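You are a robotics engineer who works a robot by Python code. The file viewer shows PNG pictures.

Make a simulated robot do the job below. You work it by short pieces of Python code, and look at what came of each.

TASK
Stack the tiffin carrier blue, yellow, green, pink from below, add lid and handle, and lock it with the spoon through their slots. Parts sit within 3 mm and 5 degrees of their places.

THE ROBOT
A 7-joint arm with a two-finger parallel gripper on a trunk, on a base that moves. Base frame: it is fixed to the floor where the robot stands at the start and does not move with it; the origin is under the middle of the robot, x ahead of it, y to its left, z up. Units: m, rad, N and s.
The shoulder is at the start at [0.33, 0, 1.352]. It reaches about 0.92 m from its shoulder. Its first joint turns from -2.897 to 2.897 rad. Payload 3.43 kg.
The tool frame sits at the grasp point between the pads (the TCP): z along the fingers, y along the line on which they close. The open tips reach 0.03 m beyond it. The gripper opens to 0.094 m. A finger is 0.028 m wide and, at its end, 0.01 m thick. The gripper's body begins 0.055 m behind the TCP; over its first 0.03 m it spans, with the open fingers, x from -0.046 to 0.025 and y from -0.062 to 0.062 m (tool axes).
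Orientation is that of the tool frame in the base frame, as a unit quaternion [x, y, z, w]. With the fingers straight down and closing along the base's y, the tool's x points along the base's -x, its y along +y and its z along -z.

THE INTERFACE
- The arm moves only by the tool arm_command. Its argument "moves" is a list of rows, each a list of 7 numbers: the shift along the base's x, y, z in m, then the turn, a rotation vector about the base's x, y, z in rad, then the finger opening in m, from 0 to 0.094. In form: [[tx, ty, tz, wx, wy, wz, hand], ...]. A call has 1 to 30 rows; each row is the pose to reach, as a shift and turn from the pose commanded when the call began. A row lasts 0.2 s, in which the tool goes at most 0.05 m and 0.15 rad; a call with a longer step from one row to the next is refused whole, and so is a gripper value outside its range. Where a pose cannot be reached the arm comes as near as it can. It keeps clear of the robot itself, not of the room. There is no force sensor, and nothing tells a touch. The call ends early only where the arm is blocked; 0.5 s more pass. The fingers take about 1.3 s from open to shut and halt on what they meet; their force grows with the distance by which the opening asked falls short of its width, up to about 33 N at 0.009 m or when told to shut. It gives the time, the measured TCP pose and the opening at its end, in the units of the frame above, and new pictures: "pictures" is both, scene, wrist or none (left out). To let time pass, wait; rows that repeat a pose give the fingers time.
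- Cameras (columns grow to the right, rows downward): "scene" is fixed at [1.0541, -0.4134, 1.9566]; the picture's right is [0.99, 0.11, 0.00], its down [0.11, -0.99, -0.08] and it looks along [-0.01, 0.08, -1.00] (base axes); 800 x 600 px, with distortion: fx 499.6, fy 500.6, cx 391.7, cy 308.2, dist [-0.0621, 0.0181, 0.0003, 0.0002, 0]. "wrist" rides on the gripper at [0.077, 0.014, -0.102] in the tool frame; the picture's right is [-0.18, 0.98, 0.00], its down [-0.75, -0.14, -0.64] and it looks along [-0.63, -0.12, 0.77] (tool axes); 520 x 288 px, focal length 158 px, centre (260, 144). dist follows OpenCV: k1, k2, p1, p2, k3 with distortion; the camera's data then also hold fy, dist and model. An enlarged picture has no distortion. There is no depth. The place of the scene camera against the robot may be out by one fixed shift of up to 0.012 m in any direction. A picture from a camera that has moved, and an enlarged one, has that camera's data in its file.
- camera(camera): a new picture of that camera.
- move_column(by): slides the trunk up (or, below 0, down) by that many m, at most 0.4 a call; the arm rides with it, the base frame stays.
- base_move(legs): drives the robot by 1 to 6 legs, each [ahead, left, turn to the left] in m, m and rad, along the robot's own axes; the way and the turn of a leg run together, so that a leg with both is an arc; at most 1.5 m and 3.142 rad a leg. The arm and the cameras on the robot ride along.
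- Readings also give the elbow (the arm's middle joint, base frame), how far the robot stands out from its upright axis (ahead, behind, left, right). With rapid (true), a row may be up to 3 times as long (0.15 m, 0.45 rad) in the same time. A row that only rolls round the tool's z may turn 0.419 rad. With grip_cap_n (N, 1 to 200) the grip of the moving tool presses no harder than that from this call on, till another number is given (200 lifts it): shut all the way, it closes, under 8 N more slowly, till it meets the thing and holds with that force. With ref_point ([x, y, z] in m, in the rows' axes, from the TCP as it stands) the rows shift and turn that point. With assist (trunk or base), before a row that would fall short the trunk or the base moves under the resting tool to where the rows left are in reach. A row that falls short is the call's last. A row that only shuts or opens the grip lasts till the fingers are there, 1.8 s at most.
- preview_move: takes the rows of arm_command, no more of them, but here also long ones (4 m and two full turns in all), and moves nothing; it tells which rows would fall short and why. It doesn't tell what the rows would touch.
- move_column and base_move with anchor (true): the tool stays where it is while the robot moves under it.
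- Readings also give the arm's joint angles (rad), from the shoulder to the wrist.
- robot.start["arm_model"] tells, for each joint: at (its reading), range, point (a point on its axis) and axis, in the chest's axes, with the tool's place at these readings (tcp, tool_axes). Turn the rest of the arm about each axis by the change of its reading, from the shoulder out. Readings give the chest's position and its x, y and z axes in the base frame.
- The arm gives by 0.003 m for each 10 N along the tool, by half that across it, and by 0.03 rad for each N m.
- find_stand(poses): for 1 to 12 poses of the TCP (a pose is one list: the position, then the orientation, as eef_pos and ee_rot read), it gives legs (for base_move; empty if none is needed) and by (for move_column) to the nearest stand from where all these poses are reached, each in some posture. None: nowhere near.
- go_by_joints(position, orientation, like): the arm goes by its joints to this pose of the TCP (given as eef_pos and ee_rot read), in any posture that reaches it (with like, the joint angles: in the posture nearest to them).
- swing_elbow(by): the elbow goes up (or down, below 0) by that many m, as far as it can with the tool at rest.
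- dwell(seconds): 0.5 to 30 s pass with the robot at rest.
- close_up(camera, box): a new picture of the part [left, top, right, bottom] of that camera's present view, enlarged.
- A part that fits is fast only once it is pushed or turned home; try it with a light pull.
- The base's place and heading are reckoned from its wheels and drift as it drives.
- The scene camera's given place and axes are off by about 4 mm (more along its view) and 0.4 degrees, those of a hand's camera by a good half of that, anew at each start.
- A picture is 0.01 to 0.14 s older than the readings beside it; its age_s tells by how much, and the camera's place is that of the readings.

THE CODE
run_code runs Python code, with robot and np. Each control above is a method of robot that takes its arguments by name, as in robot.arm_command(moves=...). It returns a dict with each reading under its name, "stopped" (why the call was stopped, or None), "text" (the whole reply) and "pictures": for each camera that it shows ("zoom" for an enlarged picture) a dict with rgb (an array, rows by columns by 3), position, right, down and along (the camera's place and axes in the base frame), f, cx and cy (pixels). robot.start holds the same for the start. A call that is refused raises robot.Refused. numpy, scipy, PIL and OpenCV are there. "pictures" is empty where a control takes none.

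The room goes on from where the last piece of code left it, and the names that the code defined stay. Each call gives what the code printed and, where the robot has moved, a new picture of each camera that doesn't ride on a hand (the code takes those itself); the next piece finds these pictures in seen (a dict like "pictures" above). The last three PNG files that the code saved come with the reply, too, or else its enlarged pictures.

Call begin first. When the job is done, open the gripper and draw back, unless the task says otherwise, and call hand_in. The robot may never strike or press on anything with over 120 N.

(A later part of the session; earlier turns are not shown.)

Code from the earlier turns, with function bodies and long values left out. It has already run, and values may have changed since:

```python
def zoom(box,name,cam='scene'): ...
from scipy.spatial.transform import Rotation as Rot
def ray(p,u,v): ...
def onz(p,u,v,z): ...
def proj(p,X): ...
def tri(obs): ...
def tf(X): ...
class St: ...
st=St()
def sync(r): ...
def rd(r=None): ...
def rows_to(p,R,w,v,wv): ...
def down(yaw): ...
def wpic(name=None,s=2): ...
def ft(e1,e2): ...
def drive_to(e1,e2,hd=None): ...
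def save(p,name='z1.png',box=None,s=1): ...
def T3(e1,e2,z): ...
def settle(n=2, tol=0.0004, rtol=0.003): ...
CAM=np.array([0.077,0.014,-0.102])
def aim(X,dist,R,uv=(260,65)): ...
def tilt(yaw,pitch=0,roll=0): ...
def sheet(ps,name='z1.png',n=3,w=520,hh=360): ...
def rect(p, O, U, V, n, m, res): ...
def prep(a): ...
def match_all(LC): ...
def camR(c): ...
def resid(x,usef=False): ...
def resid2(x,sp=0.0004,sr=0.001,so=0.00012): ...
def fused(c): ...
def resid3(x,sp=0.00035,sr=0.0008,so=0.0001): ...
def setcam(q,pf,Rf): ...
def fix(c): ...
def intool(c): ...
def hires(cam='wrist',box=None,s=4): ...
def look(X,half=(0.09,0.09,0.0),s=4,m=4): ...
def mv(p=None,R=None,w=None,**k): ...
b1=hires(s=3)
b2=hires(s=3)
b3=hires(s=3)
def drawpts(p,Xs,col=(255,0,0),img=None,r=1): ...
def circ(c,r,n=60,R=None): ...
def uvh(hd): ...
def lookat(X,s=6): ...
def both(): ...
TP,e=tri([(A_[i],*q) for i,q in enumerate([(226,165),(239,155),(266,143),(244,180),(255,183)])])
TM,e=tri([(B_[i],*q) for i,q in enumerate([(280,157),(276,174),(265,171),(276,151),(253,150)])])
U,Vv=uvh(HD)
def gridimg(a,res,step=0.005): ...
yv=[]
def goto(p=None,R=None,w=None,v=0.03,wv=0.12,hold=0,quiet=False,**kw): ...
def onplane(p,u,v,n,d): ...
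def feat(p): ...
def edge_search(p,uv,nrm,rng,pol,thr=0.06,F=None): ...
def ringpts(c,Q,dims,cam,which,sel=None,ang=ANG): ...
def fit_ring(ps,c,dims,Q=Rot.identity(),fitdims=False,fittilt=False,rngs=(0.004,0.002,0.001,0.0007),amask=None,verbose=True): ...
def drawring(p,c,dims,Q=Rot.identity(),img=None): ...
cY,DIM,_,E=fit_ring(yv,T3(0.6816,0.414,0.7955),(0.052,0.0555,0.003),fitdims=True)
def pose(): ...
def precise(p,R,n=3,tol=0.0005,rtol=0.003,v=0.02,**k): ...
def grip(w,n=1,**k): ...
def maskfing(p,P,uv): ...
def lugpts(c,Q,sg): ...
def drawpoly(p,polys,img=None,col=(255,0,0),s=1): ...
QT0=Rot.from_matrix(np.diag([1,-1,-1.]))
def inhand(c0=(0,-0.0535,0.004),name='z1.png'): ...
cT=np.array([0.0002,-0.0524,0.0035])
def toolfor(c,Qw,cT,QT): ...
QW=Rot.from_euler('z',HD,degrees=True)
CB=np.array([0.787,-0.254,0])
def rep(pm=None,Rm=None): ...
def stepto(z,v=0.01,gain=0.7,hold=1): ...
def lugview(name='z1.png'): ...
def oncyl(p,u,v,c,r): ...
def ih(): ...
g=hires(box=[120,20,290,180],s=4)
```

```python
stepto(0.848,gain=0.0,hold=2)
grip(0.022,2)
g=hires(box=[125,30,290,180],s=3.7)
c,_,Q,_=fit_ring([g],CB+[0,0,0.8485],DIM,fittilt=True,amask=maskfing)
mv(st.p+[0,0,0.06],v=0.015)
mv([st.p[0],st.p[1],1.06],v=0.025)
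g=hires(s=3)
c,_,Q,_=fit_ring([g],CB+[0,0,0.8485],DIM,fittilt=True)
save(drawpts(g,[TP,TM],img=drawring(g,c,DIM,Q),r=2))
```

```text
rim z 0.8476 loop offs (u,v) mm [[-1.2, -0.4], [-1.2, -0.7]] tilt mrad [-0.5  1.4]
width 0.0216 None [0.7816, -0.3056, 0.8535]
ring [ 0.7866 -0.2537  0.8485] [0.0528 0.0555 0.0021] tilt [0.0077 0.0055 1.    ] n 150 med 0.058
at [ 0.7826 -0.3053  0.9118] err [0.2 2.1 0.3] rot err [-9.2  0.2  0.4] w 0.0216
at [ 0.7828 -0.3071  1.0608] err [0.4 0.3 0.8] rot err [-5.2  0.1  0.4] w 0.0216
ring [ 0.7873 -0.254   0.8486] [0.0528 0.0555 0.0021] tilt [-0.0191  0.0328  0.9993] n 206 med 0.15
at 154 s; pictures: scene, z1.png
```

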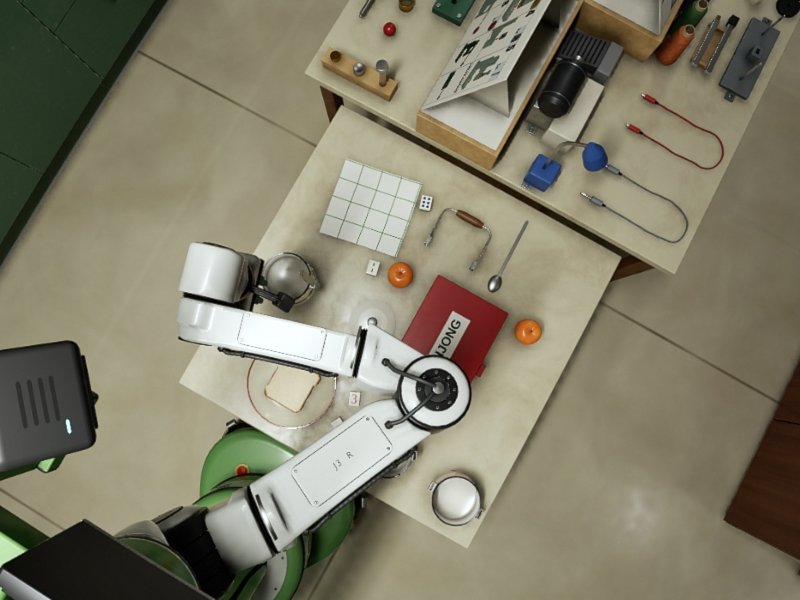

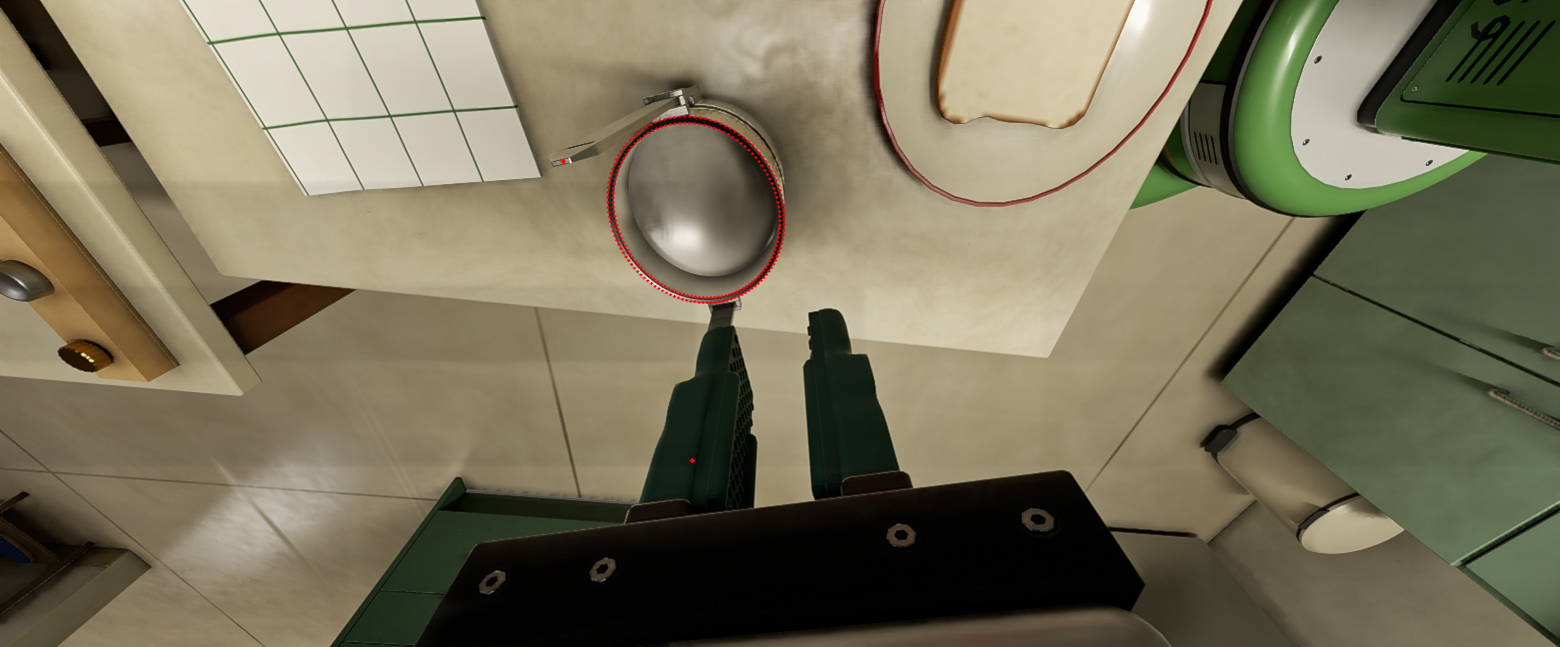

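```python
R=tilt(130,-50);X=CB+[0,0,0.80];p=aim(X,0.30,R,(260,95));print(p,tf(p),p+R.apply(CAM),p+R.apply([0,0,-0.205]))
mv([p[0],p[1],1.06],w=0.06)
mv(p+[0,0,0.08],R);mv(p,R);print(st.last['elbow'],st.last['joint angles'])
sv=look(X,half=(0.06,0.06,0.06),s=6);save(sv)
```

```text
[ 0.8824 -0.3794  0.8847] [0.2403 0.2896] [ 0.9537 -0.4861  0.8913] [ 0.9833 -0.4997  1.0165]
Traceback (most recent call last):
  File "code40", line 2, in <module>
    mv([p[0],p[1],1.06],w=0.06)
    ~~^^^^^^^^^^^^^^^^^^^^^^^^^
  File "code19", line 37, in mv
    r=goto(p,R,w,hold=k.pop('hold',2),**k); return r
  File "code26", line 16, in goto
    raise RuntimeError('preview: '+pv['text'])
RuntimeError: preview: would fall short: row 3, 4, 5, 6, 7 (row 3: joint 4, 6 at its end (1 is at the shoulder); short by 0.012 m and 0.0 rad; another posture of the arm reaches the last pose; with assist the robot looks for a place from which the rows are in reach)
at 154 s; pictures: scene
```

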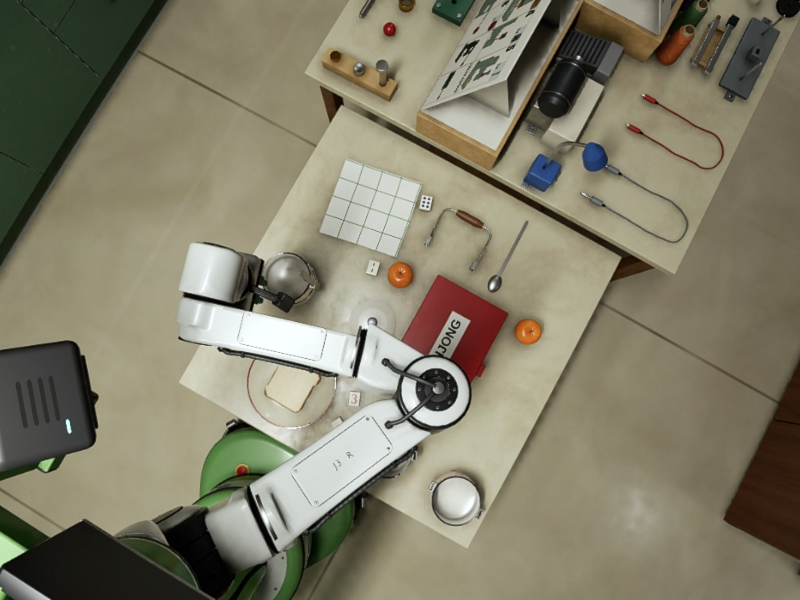

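```python
R=tilt(150,-50);X=CB+[0,0,0.80];p=aim(X,0.30,R,(260,95));print(p,tf(p),p+R.apply(CAM),p+R.apply([0,0,-0.205]))
mv([0.96,-0.29,1.06],w=0.06)
mv(p+[0.02,0,0.06],R);mv(p,R);print(st.last['elbow'],st.last['joint angles'])
sv=look(X,half=(0.06,0.06,0.06),s=6);save(sv)
```

```text
[ 0.9195 -0.3392  0.8847] [0.2588 0.341 ] [ 1.023  -0.4151  0.8913] [ 1.0555 -0.4177  1.0165]
at [ 0.9601 -0.2876  1.0612] err [0.1 2.4 1.2] rot err [-5.1  2.1  0.4] w 0.0596
at [ 0.9404 -0.3394  0.9446] err [ 0.9 -0.2 -0.1] rot err [-5.7  0.6  4. ] w 0.0596
at [ 0.9192 -0.3391  0.8846] err [-0.3  0.1 -0.1] rot err [-5.7  0.6  4. ] w 0.0596
[1.0782, -0.7511, 1.0916] [1.609, 0.86, -2.1, 2.08, 1.412, -0.976, -0.99]
at 159 s; pictures: scene, z1.png
```

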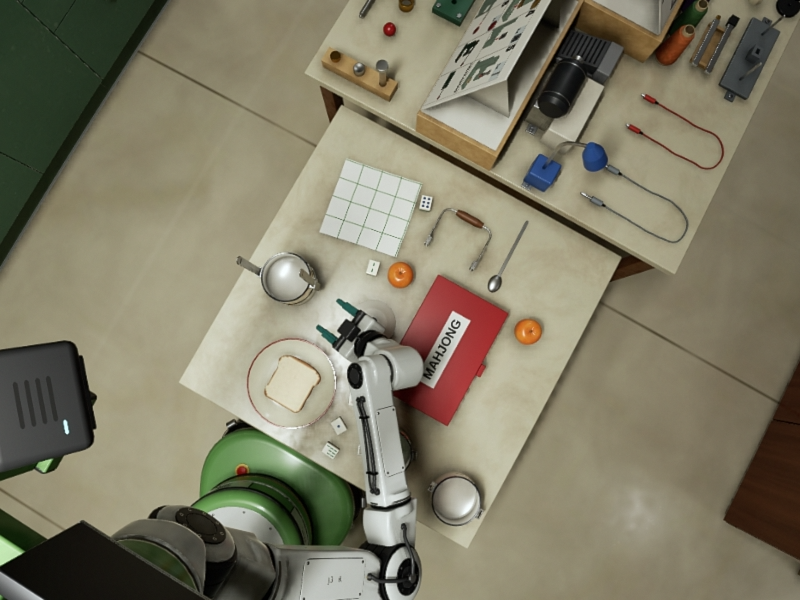

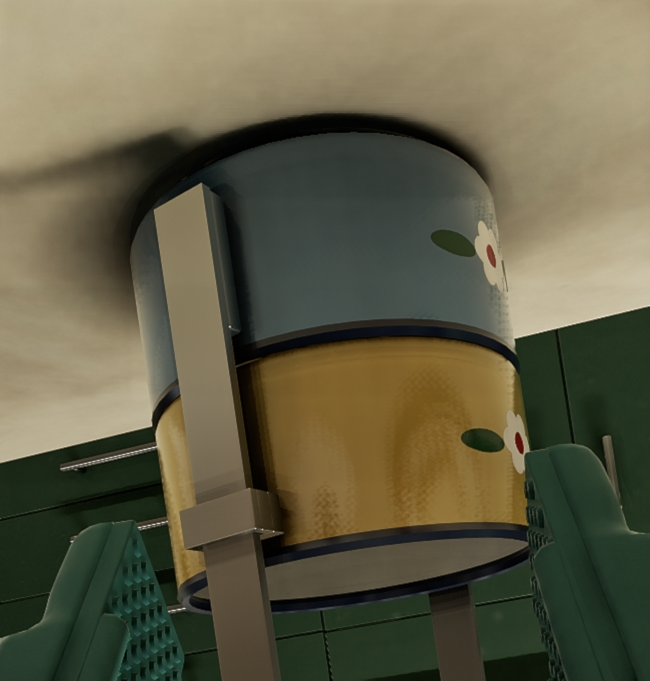

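```python
for u,v in [(360,131),(380,319),(382,326),(384,338),(400,531),(401,540)]: print(oncyl(sv,u,v,CB,0.055))
Gc=T3(0.495,0.145,0.795)
mv([1.02,-0.42,0.93],down(140))
gv=[]
for yaw in (140,):
    R=down(yaw);p=aim(Gc,0.22,R,(260,80));print(p);mv(p,R);print(st.last['joint angles'],st.last['elbow'])
    gv.append(look(Gc,half=(0.08,0.08,0.0),s=4))
save(gridimg(rect(gv[0],Gc-[0,0,0.006],np.array([1,0,0.]),np.array([0,-1,0.]),800,800,0.00025)[0],0.00025,0.01))
```

```text
[ 0.8211 -0.2971  0.7442]
[ 0.8227 -0.2958  0.7921]
[ 0.8225 -0.296   0.7939]
[ 0.8225 -0.296   0.7969]
[ 0.8249 -0.2939  0.8453]
[ 0.8249 -0.2938  0.8476]
at [ 1.0208 -0.4198  0.9315] err [0.8 0.2 1.5] rot err [-2.4  5.1 -4.2] w 0.0596
[ 1.0528 -0.6038  0.9025]
at [ 1.0522 -0.6039  0.9016] err [-0.6 -0.1 -0.9] rot err [-2.4  5.1 -4.2] w 0.0596
[1.995, 1.377, -2.529, 2.487, 0.646, -1.229, -0.501] [1.082, -0.9128, 1.2492]
at 163 s; pictures: scene, z1.png
```

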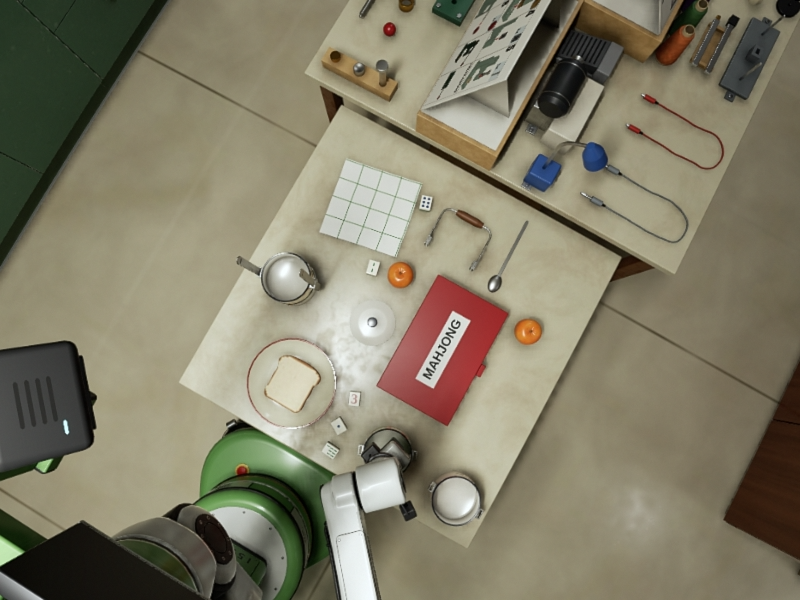

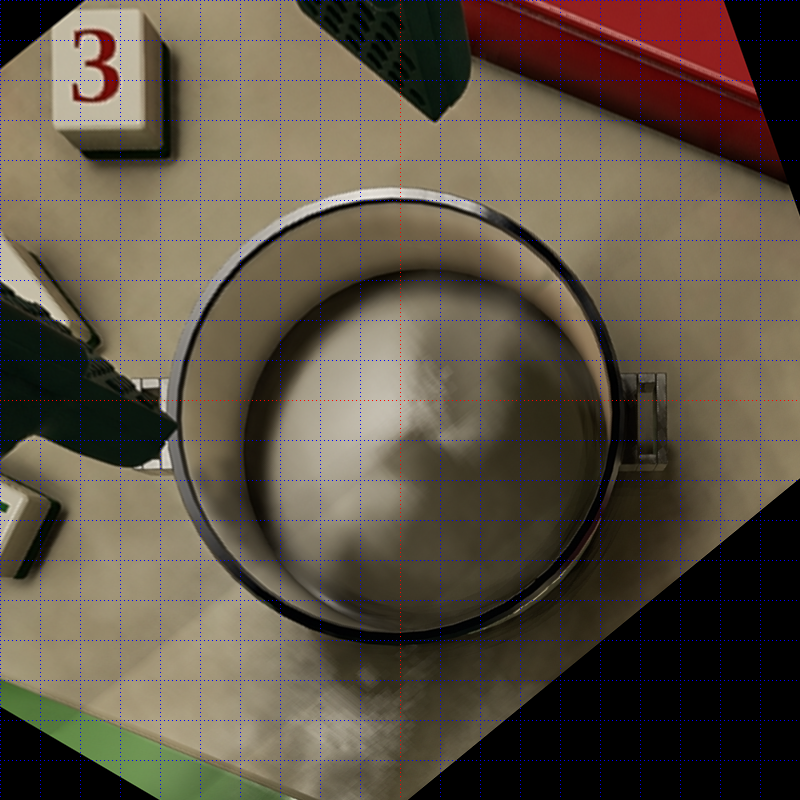

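```python
cG,_,_,_=fit_ring(gv,Gc+[-0.0003,-0.0055,0],DIM)
cG[2]=0.795
def hover_tin(c,yaw):
    u,v=uvh(yaw); G=c+0.0525*v
    goto(G+[0,0,0.07]+st.off,down(yaw),w=0.022,hold=4)
    precise(G+[0,0,0.045],down(yaw),n=1)
    g=hires(box=[130,20,300,180],s=4)
    c2,_,_,_=fit_ring([g],c,DIM,amask=maskfing)
    a=rect(g,c2-0.062*u-[0,0,0.006],v,u,600,400,0.00006)[0]
    sheet([drawring(g,c2,DIM),gridimg(a,0.00006,0.002)],n=2,w=700,hh=640)
    print(st.last['joint angles'],st.last['elbow'])
    return c2
cG2=hover_tin(cG,180.3)
```

```text
ring [ 1.0603 -0.6174  0.7953] [0.0528 0.0555 0.0021] tilt [0. 0. 1.] n 189 med 0.079
at [ 1.0622 -0.6692  0.8663] err [1.2 1.9 1.3] rot err [-2.  -0.  -3.2] w 0.0215
precise [ 1.061  -0.6699  0.8409] err mm [0.5 0.  0.9] mrad [ 6.6  0.5 -0.5] it 1 w 0.0215
ring [ 1.06   -0.6171  0.7956] [0.0528 0.0555 0.0021] tilt [0. 0. 1.] n 146 med 0.06
[2.391, 1.171, -2.56, 2.325, 0.56, -1.265, -1.649] [0.9564, -0.9681, 1.1731]
at 167 s; pictures: scene, z1.png
```

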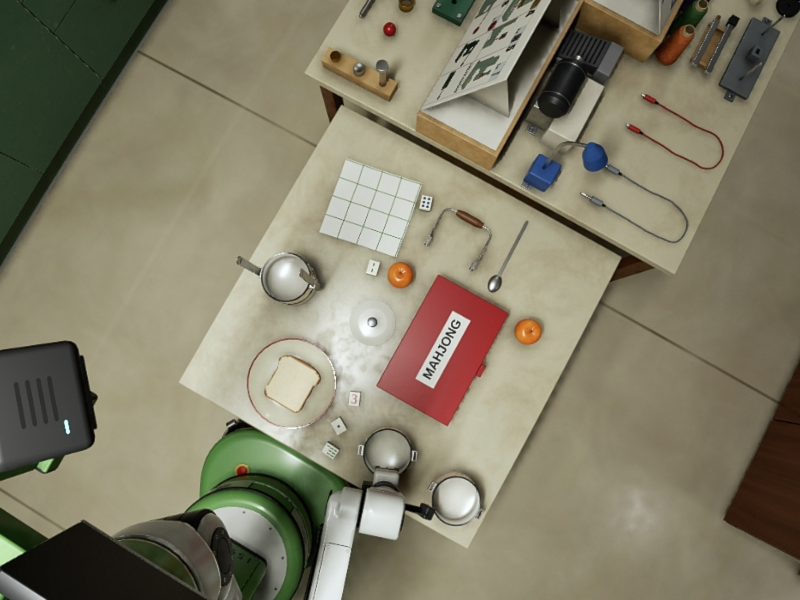

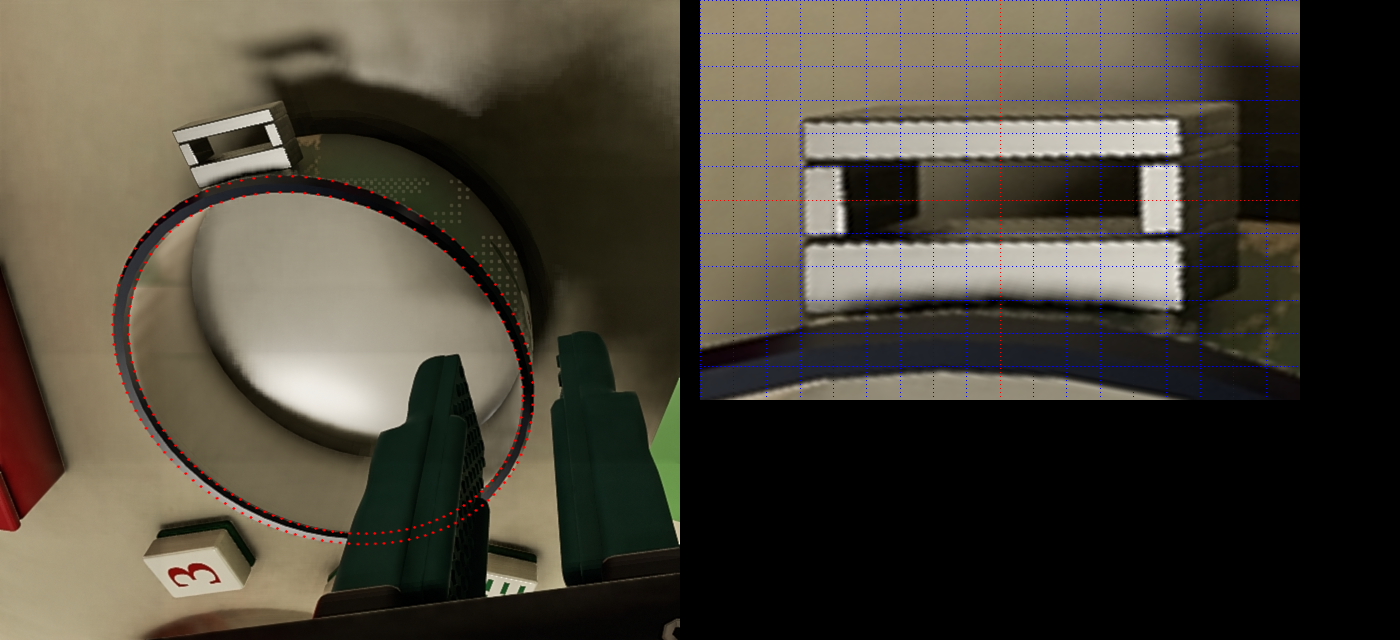

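```python
def take_tin(c,yaw):
    u,v=uvh(yaw); G=np.array([c[0],c[1],0.795])+0.0525*v
    precise(G+[0,0,0.004],down(yaw),n=1,v=0.01)
    grip(0.0,3)
    mv(st.p+[0,0,0.045],v=0.01)
    return inhand()
g,c,Q=take_tin((cG+cG2)/2,180.4)
```

```text
precise [ 1.0605 -0.6693  0.7998] err mm [-0.1  0.5  0.8] mrad [-1.6  0.8 -2.8] it 1 w 0.0215
width 0.0066 None [1.0601, -0.669, 0.8]
at [ 1.0618 -0.6698  0.8438] err [1.5 2.2 0.5] rot err [-10.7   1.5  -6.5] w 0.0048
ring [-0.0014 -0.0562  0.0249] [0.0528 0.0555 0.0021] tilt [ 0.0495  0.3929 -0.9183] n 17 med 0.037
at 172 s; pictures: scene, z1.png
```

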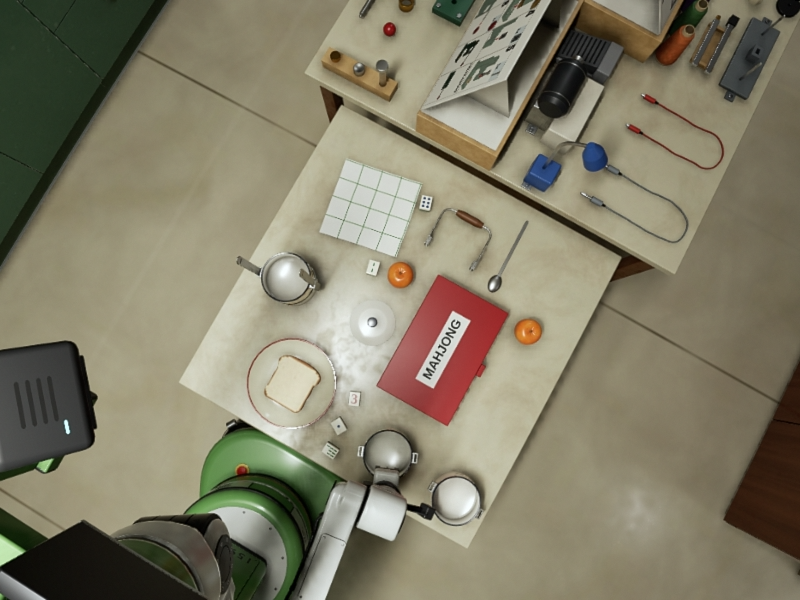

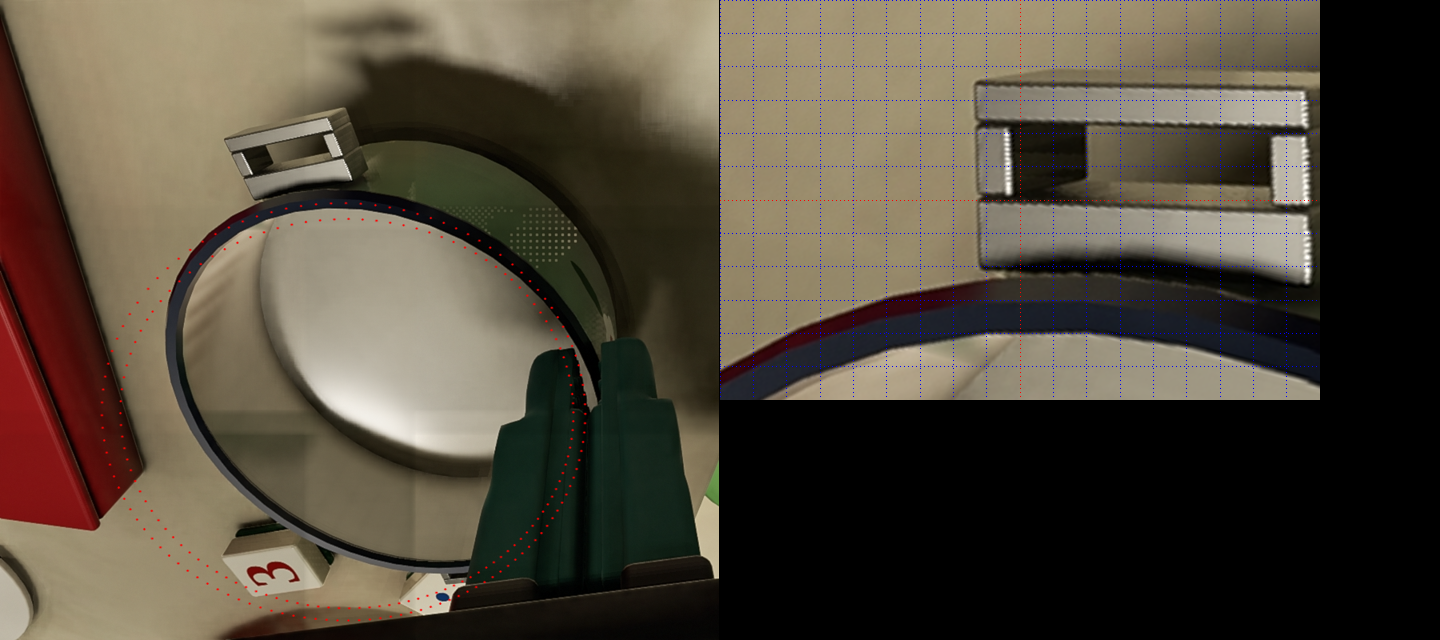

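```python
r=robot.dwell(seconds=0.5);st.last=r;print(r['width'],r['eef_pos'])
gw=hires(box=[130,20,290,180],s=5);g=intool(gw)
best=[]
for z in(0.015,0.022,0.03):
  for t in(0,8,16):
    Q0=Rot.from_euler('x',-t,degrees=True)*QT0
    c,_,Q,E=fit_ring([g],(0,-0.052,z),DIM,Q=Q0,fittilt=True,amask=maskfing,verbose=False)
    best.append((sum(e[5].sum() for e in E),c,Q))
best.sort(key=lambda b:-b[0]);n,c,Q=best[0]
c,_,Q,E=fit_ring([g],c,DIM,Q=Q,fittilt=True,amask=maskfing)
print(gw['tp']+gw['tR'].apply(c),(gw['tR']*Q).apply([0,0,1]))
save(drawring(g,c,DIM,Q))
z=zoom([345,415,435,500],'z2.png')
```

```text
0.0048 [1.0618, -0.6697, 0.8437]
ring [ 0.0001 -0.0528  0.0312] [0.0528 0.0555 0.0021] tilt [ 0.0037 -0.0581 -0.9983] n 145 med 0.055
[ 1.0609 -0.6174  0.8119] [0.0035 0.0642 0.9979]
at 172 s; pictures: scene, z1.png, z2.png
```

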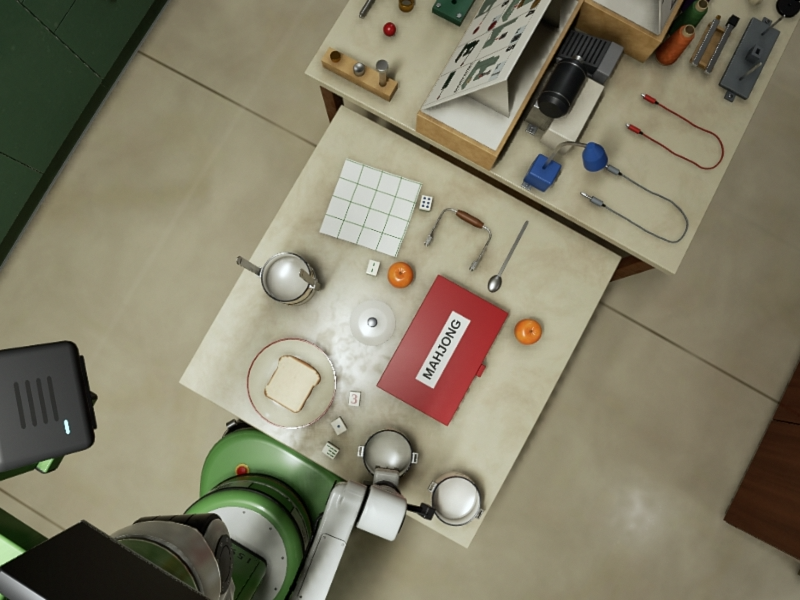

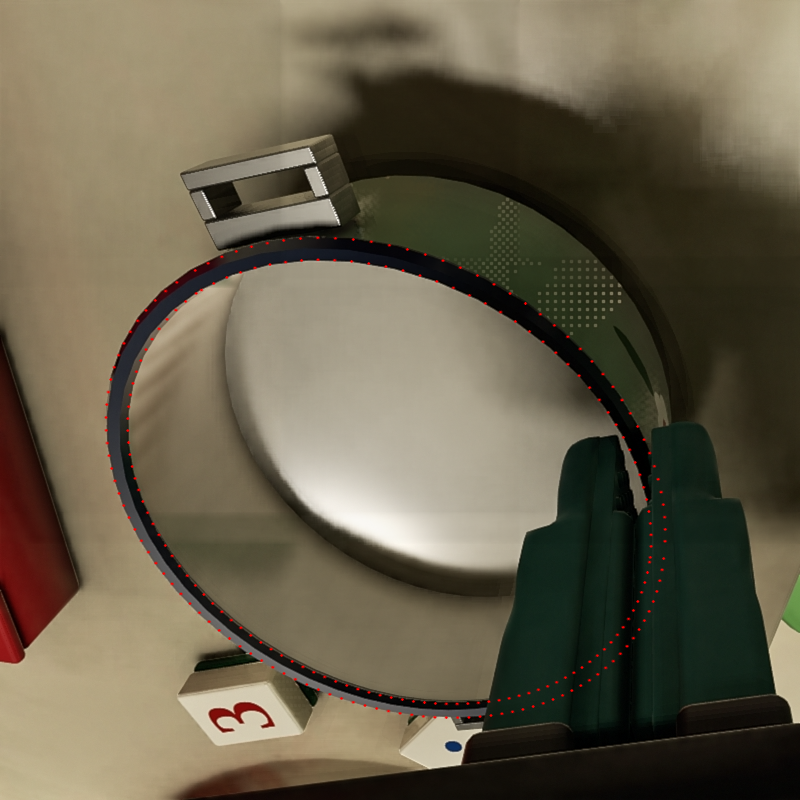

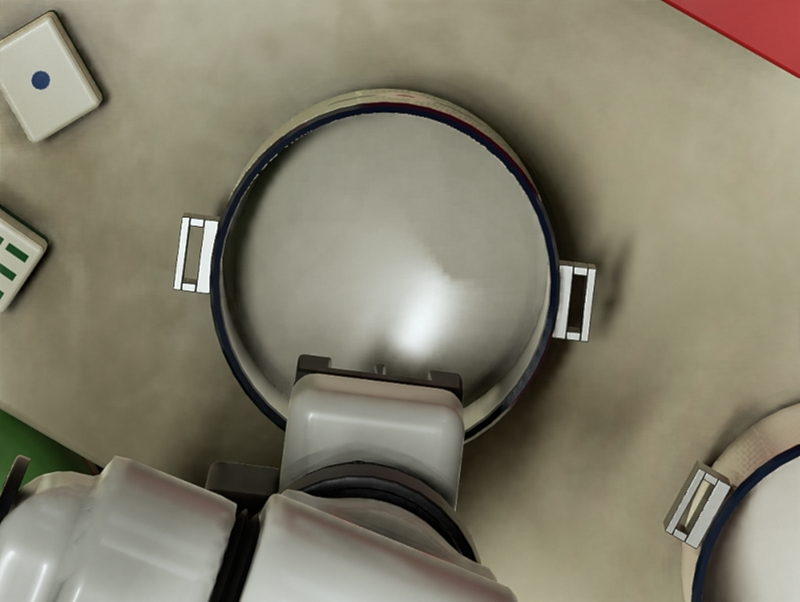

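```python
mv(st.p+[0,0,-0.017],v=0.004)
gw=hires(box=[130,20,290,180],s=4);g=intool(gw)
c,_,Q,E=fit_ring([g],c,DIM,Q=Q,fittilt=True,amask=maskfing)
print(gw['tp']+gw['tR'].apply(c),(gw['tR']*Q).apply([0,0,1]))
grip(0.022,2)
gw=hires(box=[130,20,290,180],s=4)
cG3,_,Q,E=fit_ring([gw],cG,DIM,fittilt=True,amask=maskfing)
u,v=uvh(180.4)
a=rect(gw,cG3-0.062*u-[0,0,0.006],v,u,600,400,0.00006)[0]
sheet([drawring(gw,cG3,DIM,Q),gridimg(a,0.00006,0.002)],n=2,w=700,hh=640)
```

```text
at [ 1.062  -0.6708  0.8273] err [1.7 1.2 1. ] rot err [-6.7  3.5 -8.5] w 0.0048
ring [ 0.0001 -0.0529  0.0298] [0.0528 0.0555 0.0021] tilt [ 0.0043 -0.0335 -0.9994] n 150 med 0.062
[ 1.0613 -0.6175  0.7969] [0.0045 0.0356 0.9994]
width 0.0219 None [1.0621, -0.6707, 0.827]
ring [ 1.0614 -0.6182  0.7954] [0.0528 0.0555 0.0021] tilt [0.002  0.0069 1.    ] n 151 med 0.053
at 175 s; pictures: scene, z1.png
```

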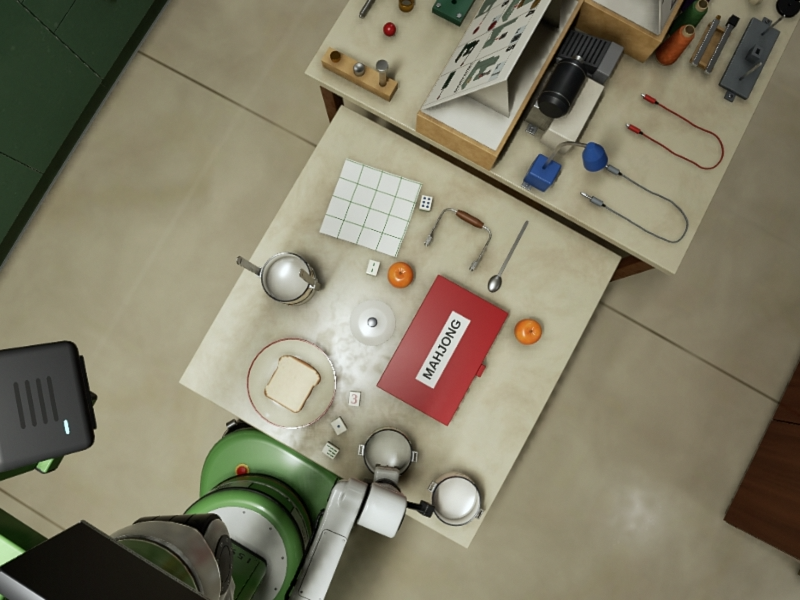

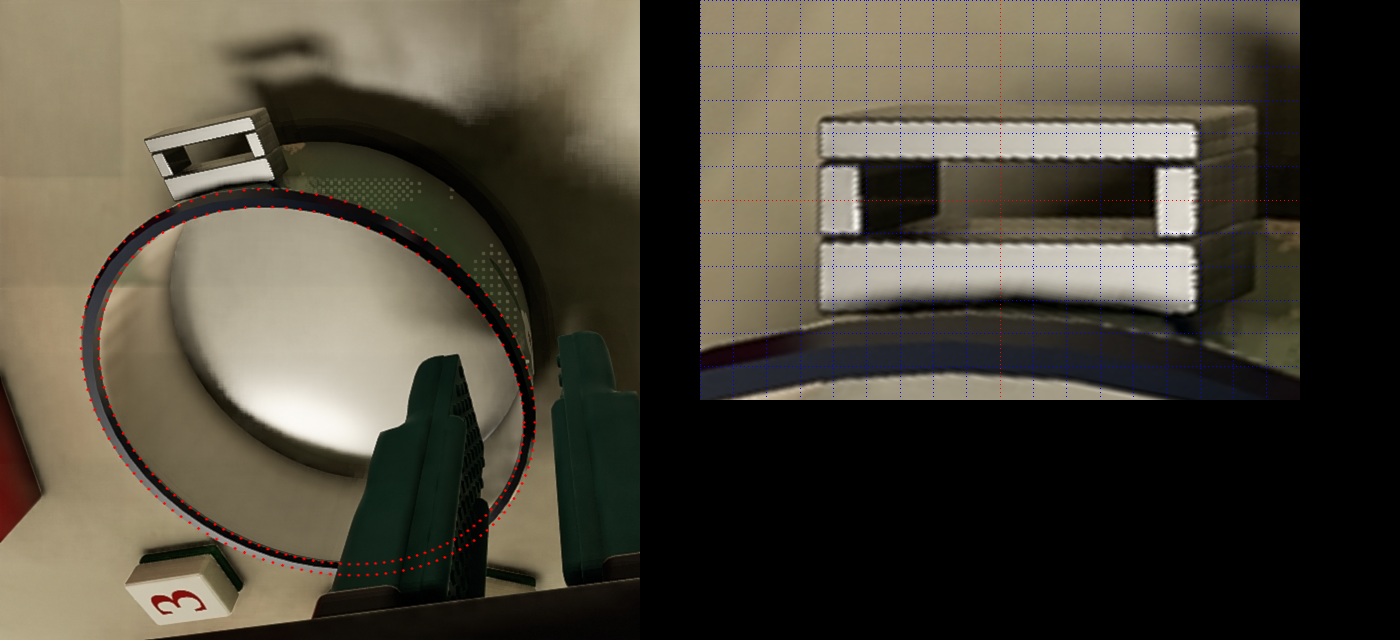

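```python
u,v=uvh(180.0); G=np.array([cG3[0],cG3[1],0.795])+0.0525*v
precise(G+[0,0,0.004],down(180.0),n=2,v=0.01)
grip(0.0,3)
r=robot.dwell(seconds=1.0);st.last=r;print(r['width'])
def ih(c0=None):
    g=intool(hires(box=[125,50,265,180],s=3.7))
    c,_,Q,E=fit_ring([g],cT if c0 is None else c0,DIM,Q=QT0,fittilt=True,amask=maskfing); return c,Q
c,Q=ih()
for dz in(0.004,0.004,0.006):
    mv(st.p+[0,0,dz],v=0.004); c,Q=ih(c)
g,c,Q=inhand(c)
```

```text
precise [ 1.0609 -0.6715  0.7994] err mm [-0.5 -0.8  0.4] mrad [-0.5 -5.2  3. ] it 2 w 0.0219
width 0.0067 None [1.062, -0.6715, 0.7989]
0.0067
ring [ 0.0001 -0.0523  0.0028] [0.0528 0.0555 0.0021] tilt [ 0.0107 -0.0013 -0.9999] n 141 med 0.064
at [ 1.0619 -0.6724  0.803 ] err [1.4 0.4 0.6] rot err [-8.1 -0.5 -3.2] w 0.0067
ring [ 0.0001 -0.0523  0.0029] [0.0528 0.0555 0.0021] tilt [ 0.01   -0.0007 -1.    ] n 137 med 0.059
at [ 1.0615 -0.6697  0.8072] err [1.  3.1 0.8] rot err [-8.1 -0.5 -3.2] w 0.0067
ring [ 0.0001 -0.0523  0.0028] [0.0528 0.0555 0.0021] tilt [ 0.0104 -0.0015 -0.9999] n 137 med 0.068
at [ 1.0618 -0.6715  0.8137] err [1.3 1.3 1.3] rot err [-8.1 -0.5 -3.2] w 0.0067
ring [ 0.0001 -0.0523  0.0028] [0.0528 0.0555 0.0021] tilt [ 0.0115 -0.0017 -0.9999] n 141 med 0.071
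ring [ 0.0001 -0.0523  0.0029] [0.0528 0.0555 0.0021] tilt [ 0.0089 -0.0011 -1.    ] n 139 med 0.083
at 183 s; pictures: scene, z1.png
```

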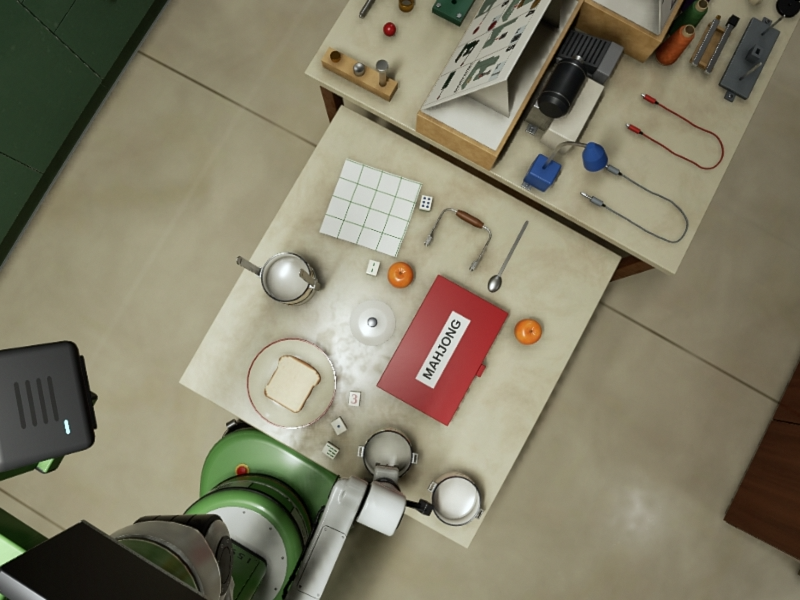

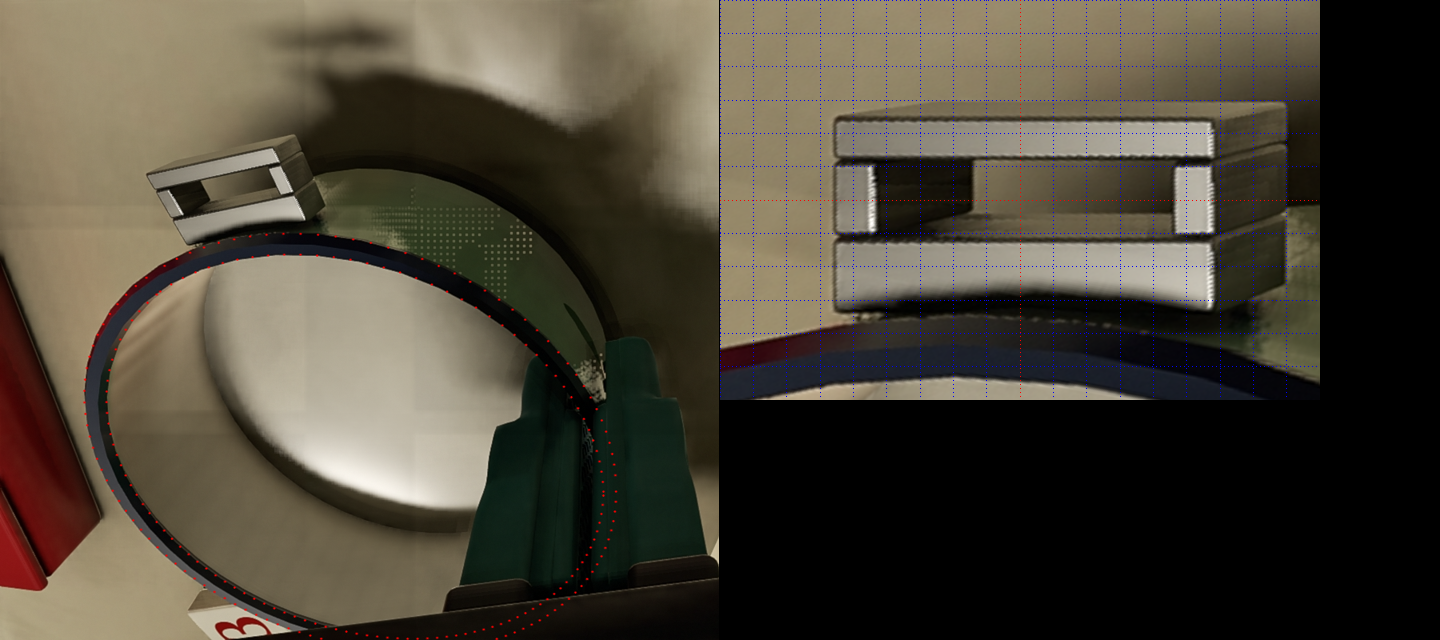

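```python
cT=np.array([0.0001,-0.0523,0.003]); QT=QT0*Rot.from_euler('z',-0.2,degrees=True)
mv([st.p[0]+0.01,st.p[1],0.85],v=0.01); ih()
mv([1.12,-0.55,0.90],v=0.02)
p,R=toolfor(CB+[0,0,1.10],QW,cT,QT)
mv([1.08,-0.35,1.02],R,v=0.02); ih()
mv(p+0.17*U+0.02*Vv,R,v=0.02); print(st.last['elbow'],st.last['joint angles'])
mv(p+st.off,R,v=0.02)
for z in(1.085,1.07): stepto(z)
g,c,Q=inhand(cT,'z2.png')
g=hires(box=[110,20,290,180],s=4)
save(drawpts(g,[TP,TM],r=2))
```

```text
at [ 1.071  -0.6705  0.8506] err [0.5 2.3 0.6] rot err [-8.1 -0.5 -1.2] w 0.0067
ring [ 0.0002 -0.0524  0.0035] [0.0528 0.0555 0.0021] tilt [-0.0066 -0.0019 -1.    ] n 115 med 0.073
at [ 1.119  -0.5497  0.9001] err [-1.   0.3  0.1] rot err [-8.1 -0.5 -3.2] w 0.0067
at [ 1.0814 -0.3482  1.0205] err [1.4 1.8 0.5] rot err [-1.9  2.1 -1.9] w 0.0067
ring [ 0.0002 -0.0523  0.0025] [0.0528 0.0555 0.0021] tilt [ 0.0127 -0.0066 -0.9999] n 140 med 0.076
at [ 0.9539 -0.2997  1.1041] err [-0.1  0.   1.1] rot err [-3.9  2.2  0.1] w 0.0067
[1.1698, -0.5644, 1.2766] [0.997, 1.389, -1.602, 2.379, 1.426, -1.681, -0.508]
at [ 0.7835 -0.3065  1.104 ] err [1.4 1.7 1.6] rot err [-3.9  2.2  0.1] w 0.0067
rim z 1.0847 loop offs (u,v) mm [[0.6, -0.8], [0.6, -0.6]] tilt mrad [ 1.1 -0.4]
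rim z 1.0702 loop offs (u,v) mm [[-1.1, 0.9], [-1.1, 1.0]] tilt mrad [2.1 0.4]
ring [ 0.0002 -0.0523  0.0027] [0.0528 0.0555 0.0021] tilt [ 0.0087 -0.0054 -0.9999] n 126 med 0.067
at 195 s; pictures: scene, z2.png, z1.png
```

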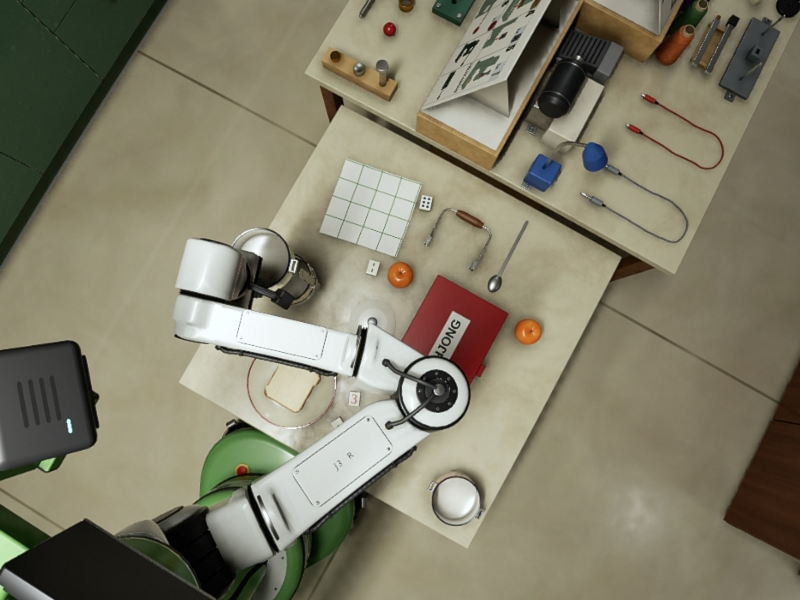

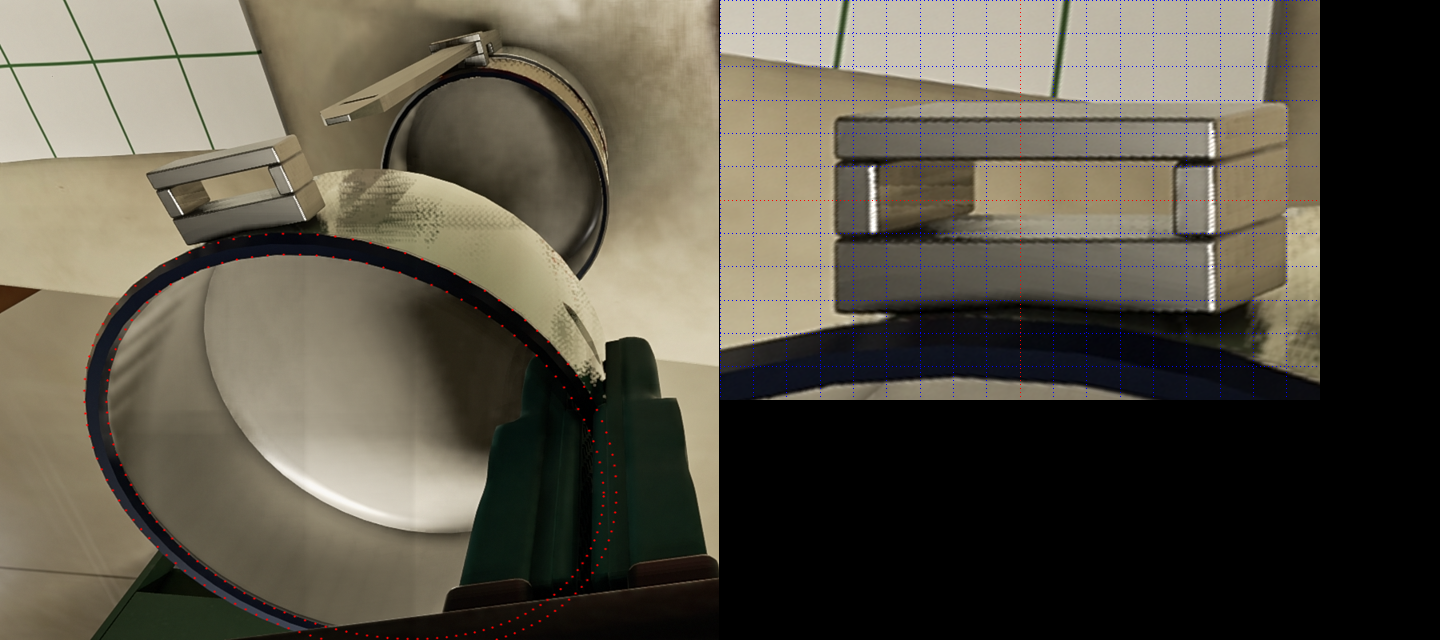

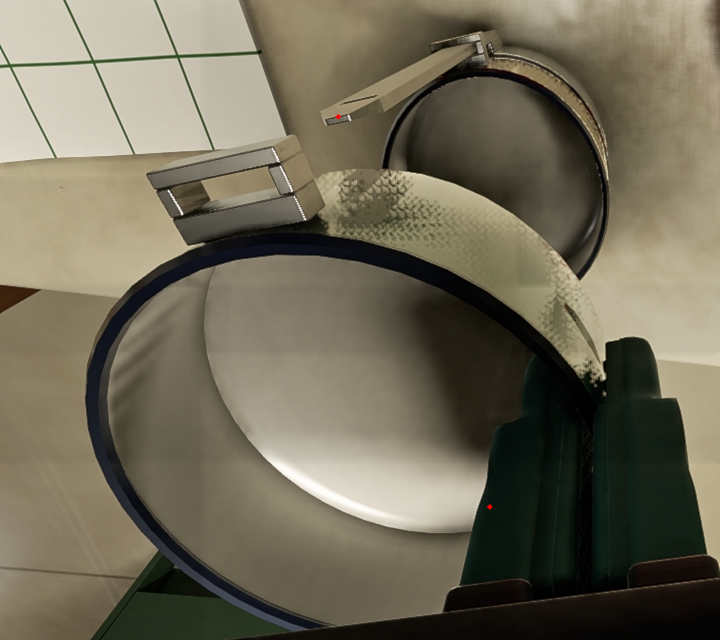

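```python
for z in(1.055,1.042,1.034,1.028): stepto(z,gain=0.4)
g=lugview()
```

```text
rim z 1.0548 loop offs (u,v) mm [[0.2, 1.0], [0.2, 1.0]] tilt mrad [-8.3  1.2]
rim z 1.0431 loop offs (u,v) mm [[0.2, -0.2], [0.2, -0.2]] tilt mrad [-6.1 -4.2]
rim z 1.0350 loop offs (u,v) mm [[-0.4, 0.3], [-0.4, 0.3]] tilt mrad [ 3.7 -1.7]
rim z 1.0270 loop offs (u,v) mm [[0.4, -0.3], [0.4, -0.3]] tilt mrad [ 2.2 -1.3]
at 198 s; pictures: scene, z1.png
```

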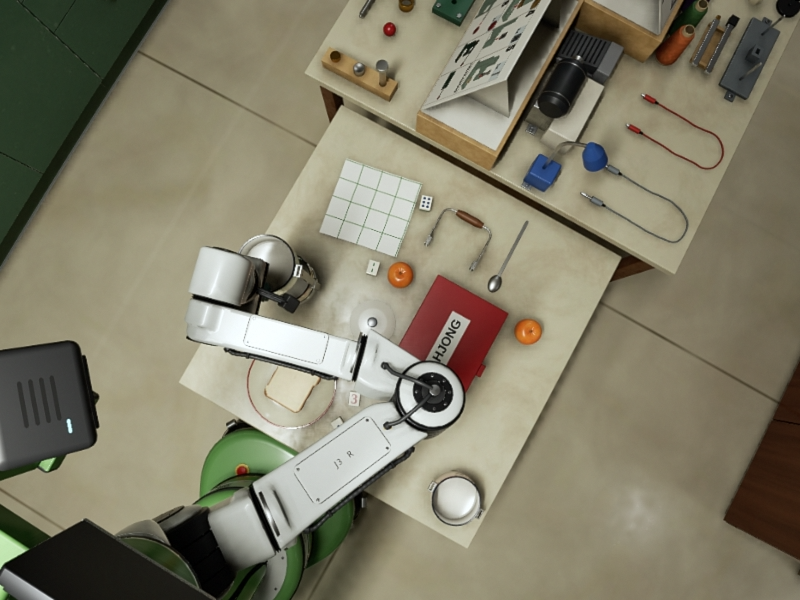

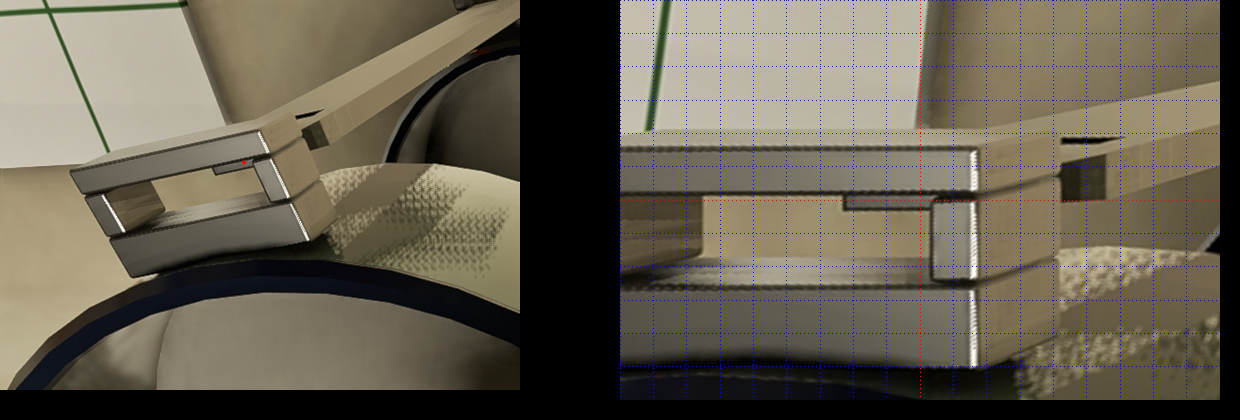

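```python
CB=CB+0.0003*Vv
for z in(1.021,1.015,1.009,1.003): stepto(z,gain=0.25)
ih()
g=lugview()
for z in(0.993,0.98,0.965,0.945,0.925,0.912): stepto(z,gain=0.3)
ih()
zz=zoom([215,215,335,305],'z2.png')
```

```text
rim z 1.0207 loop offs (u,v) mm [[0.2, 0.2], [0.2, 0.4]] tilt mrad [ 3.1 -1.8]
rim z 1.0154 loop offs (u,v) mm [[-0.8, -0.9], [-0.8, -0.9]] tilt mrad [-5.8  0.3]
rim z 1.0096 loop offs (u,v) mm [[-0.9, -1.2], [-0.9, -1.2]] tilt mrad [-4.8  0.2]
rim z 1.0029 loop offs (u,v) mm [[0.2, -0.1], [0.2, -0.2]] tilt mrad [-6.1  0.7]
ring [ 0.0002 -0.0523  0.0026] [0.0528 0.0555 0.0021] tilt [ 0.011  -0.006  -0.9999] n 134 med 0.077
rim z 0.9925 loop offs (u,v) mm [[-0.5, 0.1], [-0.5, 0.2]] tilt mrad [3.4 4.5]
rim z 0.9802 loop offs (u,v) mm [[-0.1, 0.8], [-0.1, 0.7]] tilt mrad [4.5 3.8]
rim z 0.9639 loop offs (u,v) mm [[0.3, 0.4], [0.3, 0.3]] tilt mrad [-5.4 -3.5]
rim z 0.9457 loop offs (u,v) mm [[-0.6, -0.3], [-0.6, -0.4]] tilt mrad [-3.4 -5.3]
rim z 0.9246 loop offs (u,v) mm [[0.8, -1.0], [0.8, -1.2]] tilt mrad [ 4.8 -0.2]
rim z 0.9127 loop offs (u,v) mm [[0.4, -0.6], [0.4, -0.6]] tilt mrad [ 4.4 -1.4]
ring [-0.0002 -0.0528  0.0036] [0.0528 0.0555 0.0021] tilt [ 0.0134  0.0055 -0.9999] n 137 med 0.082
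at 206 s; pictures: scene, z1.png, z2.png
```

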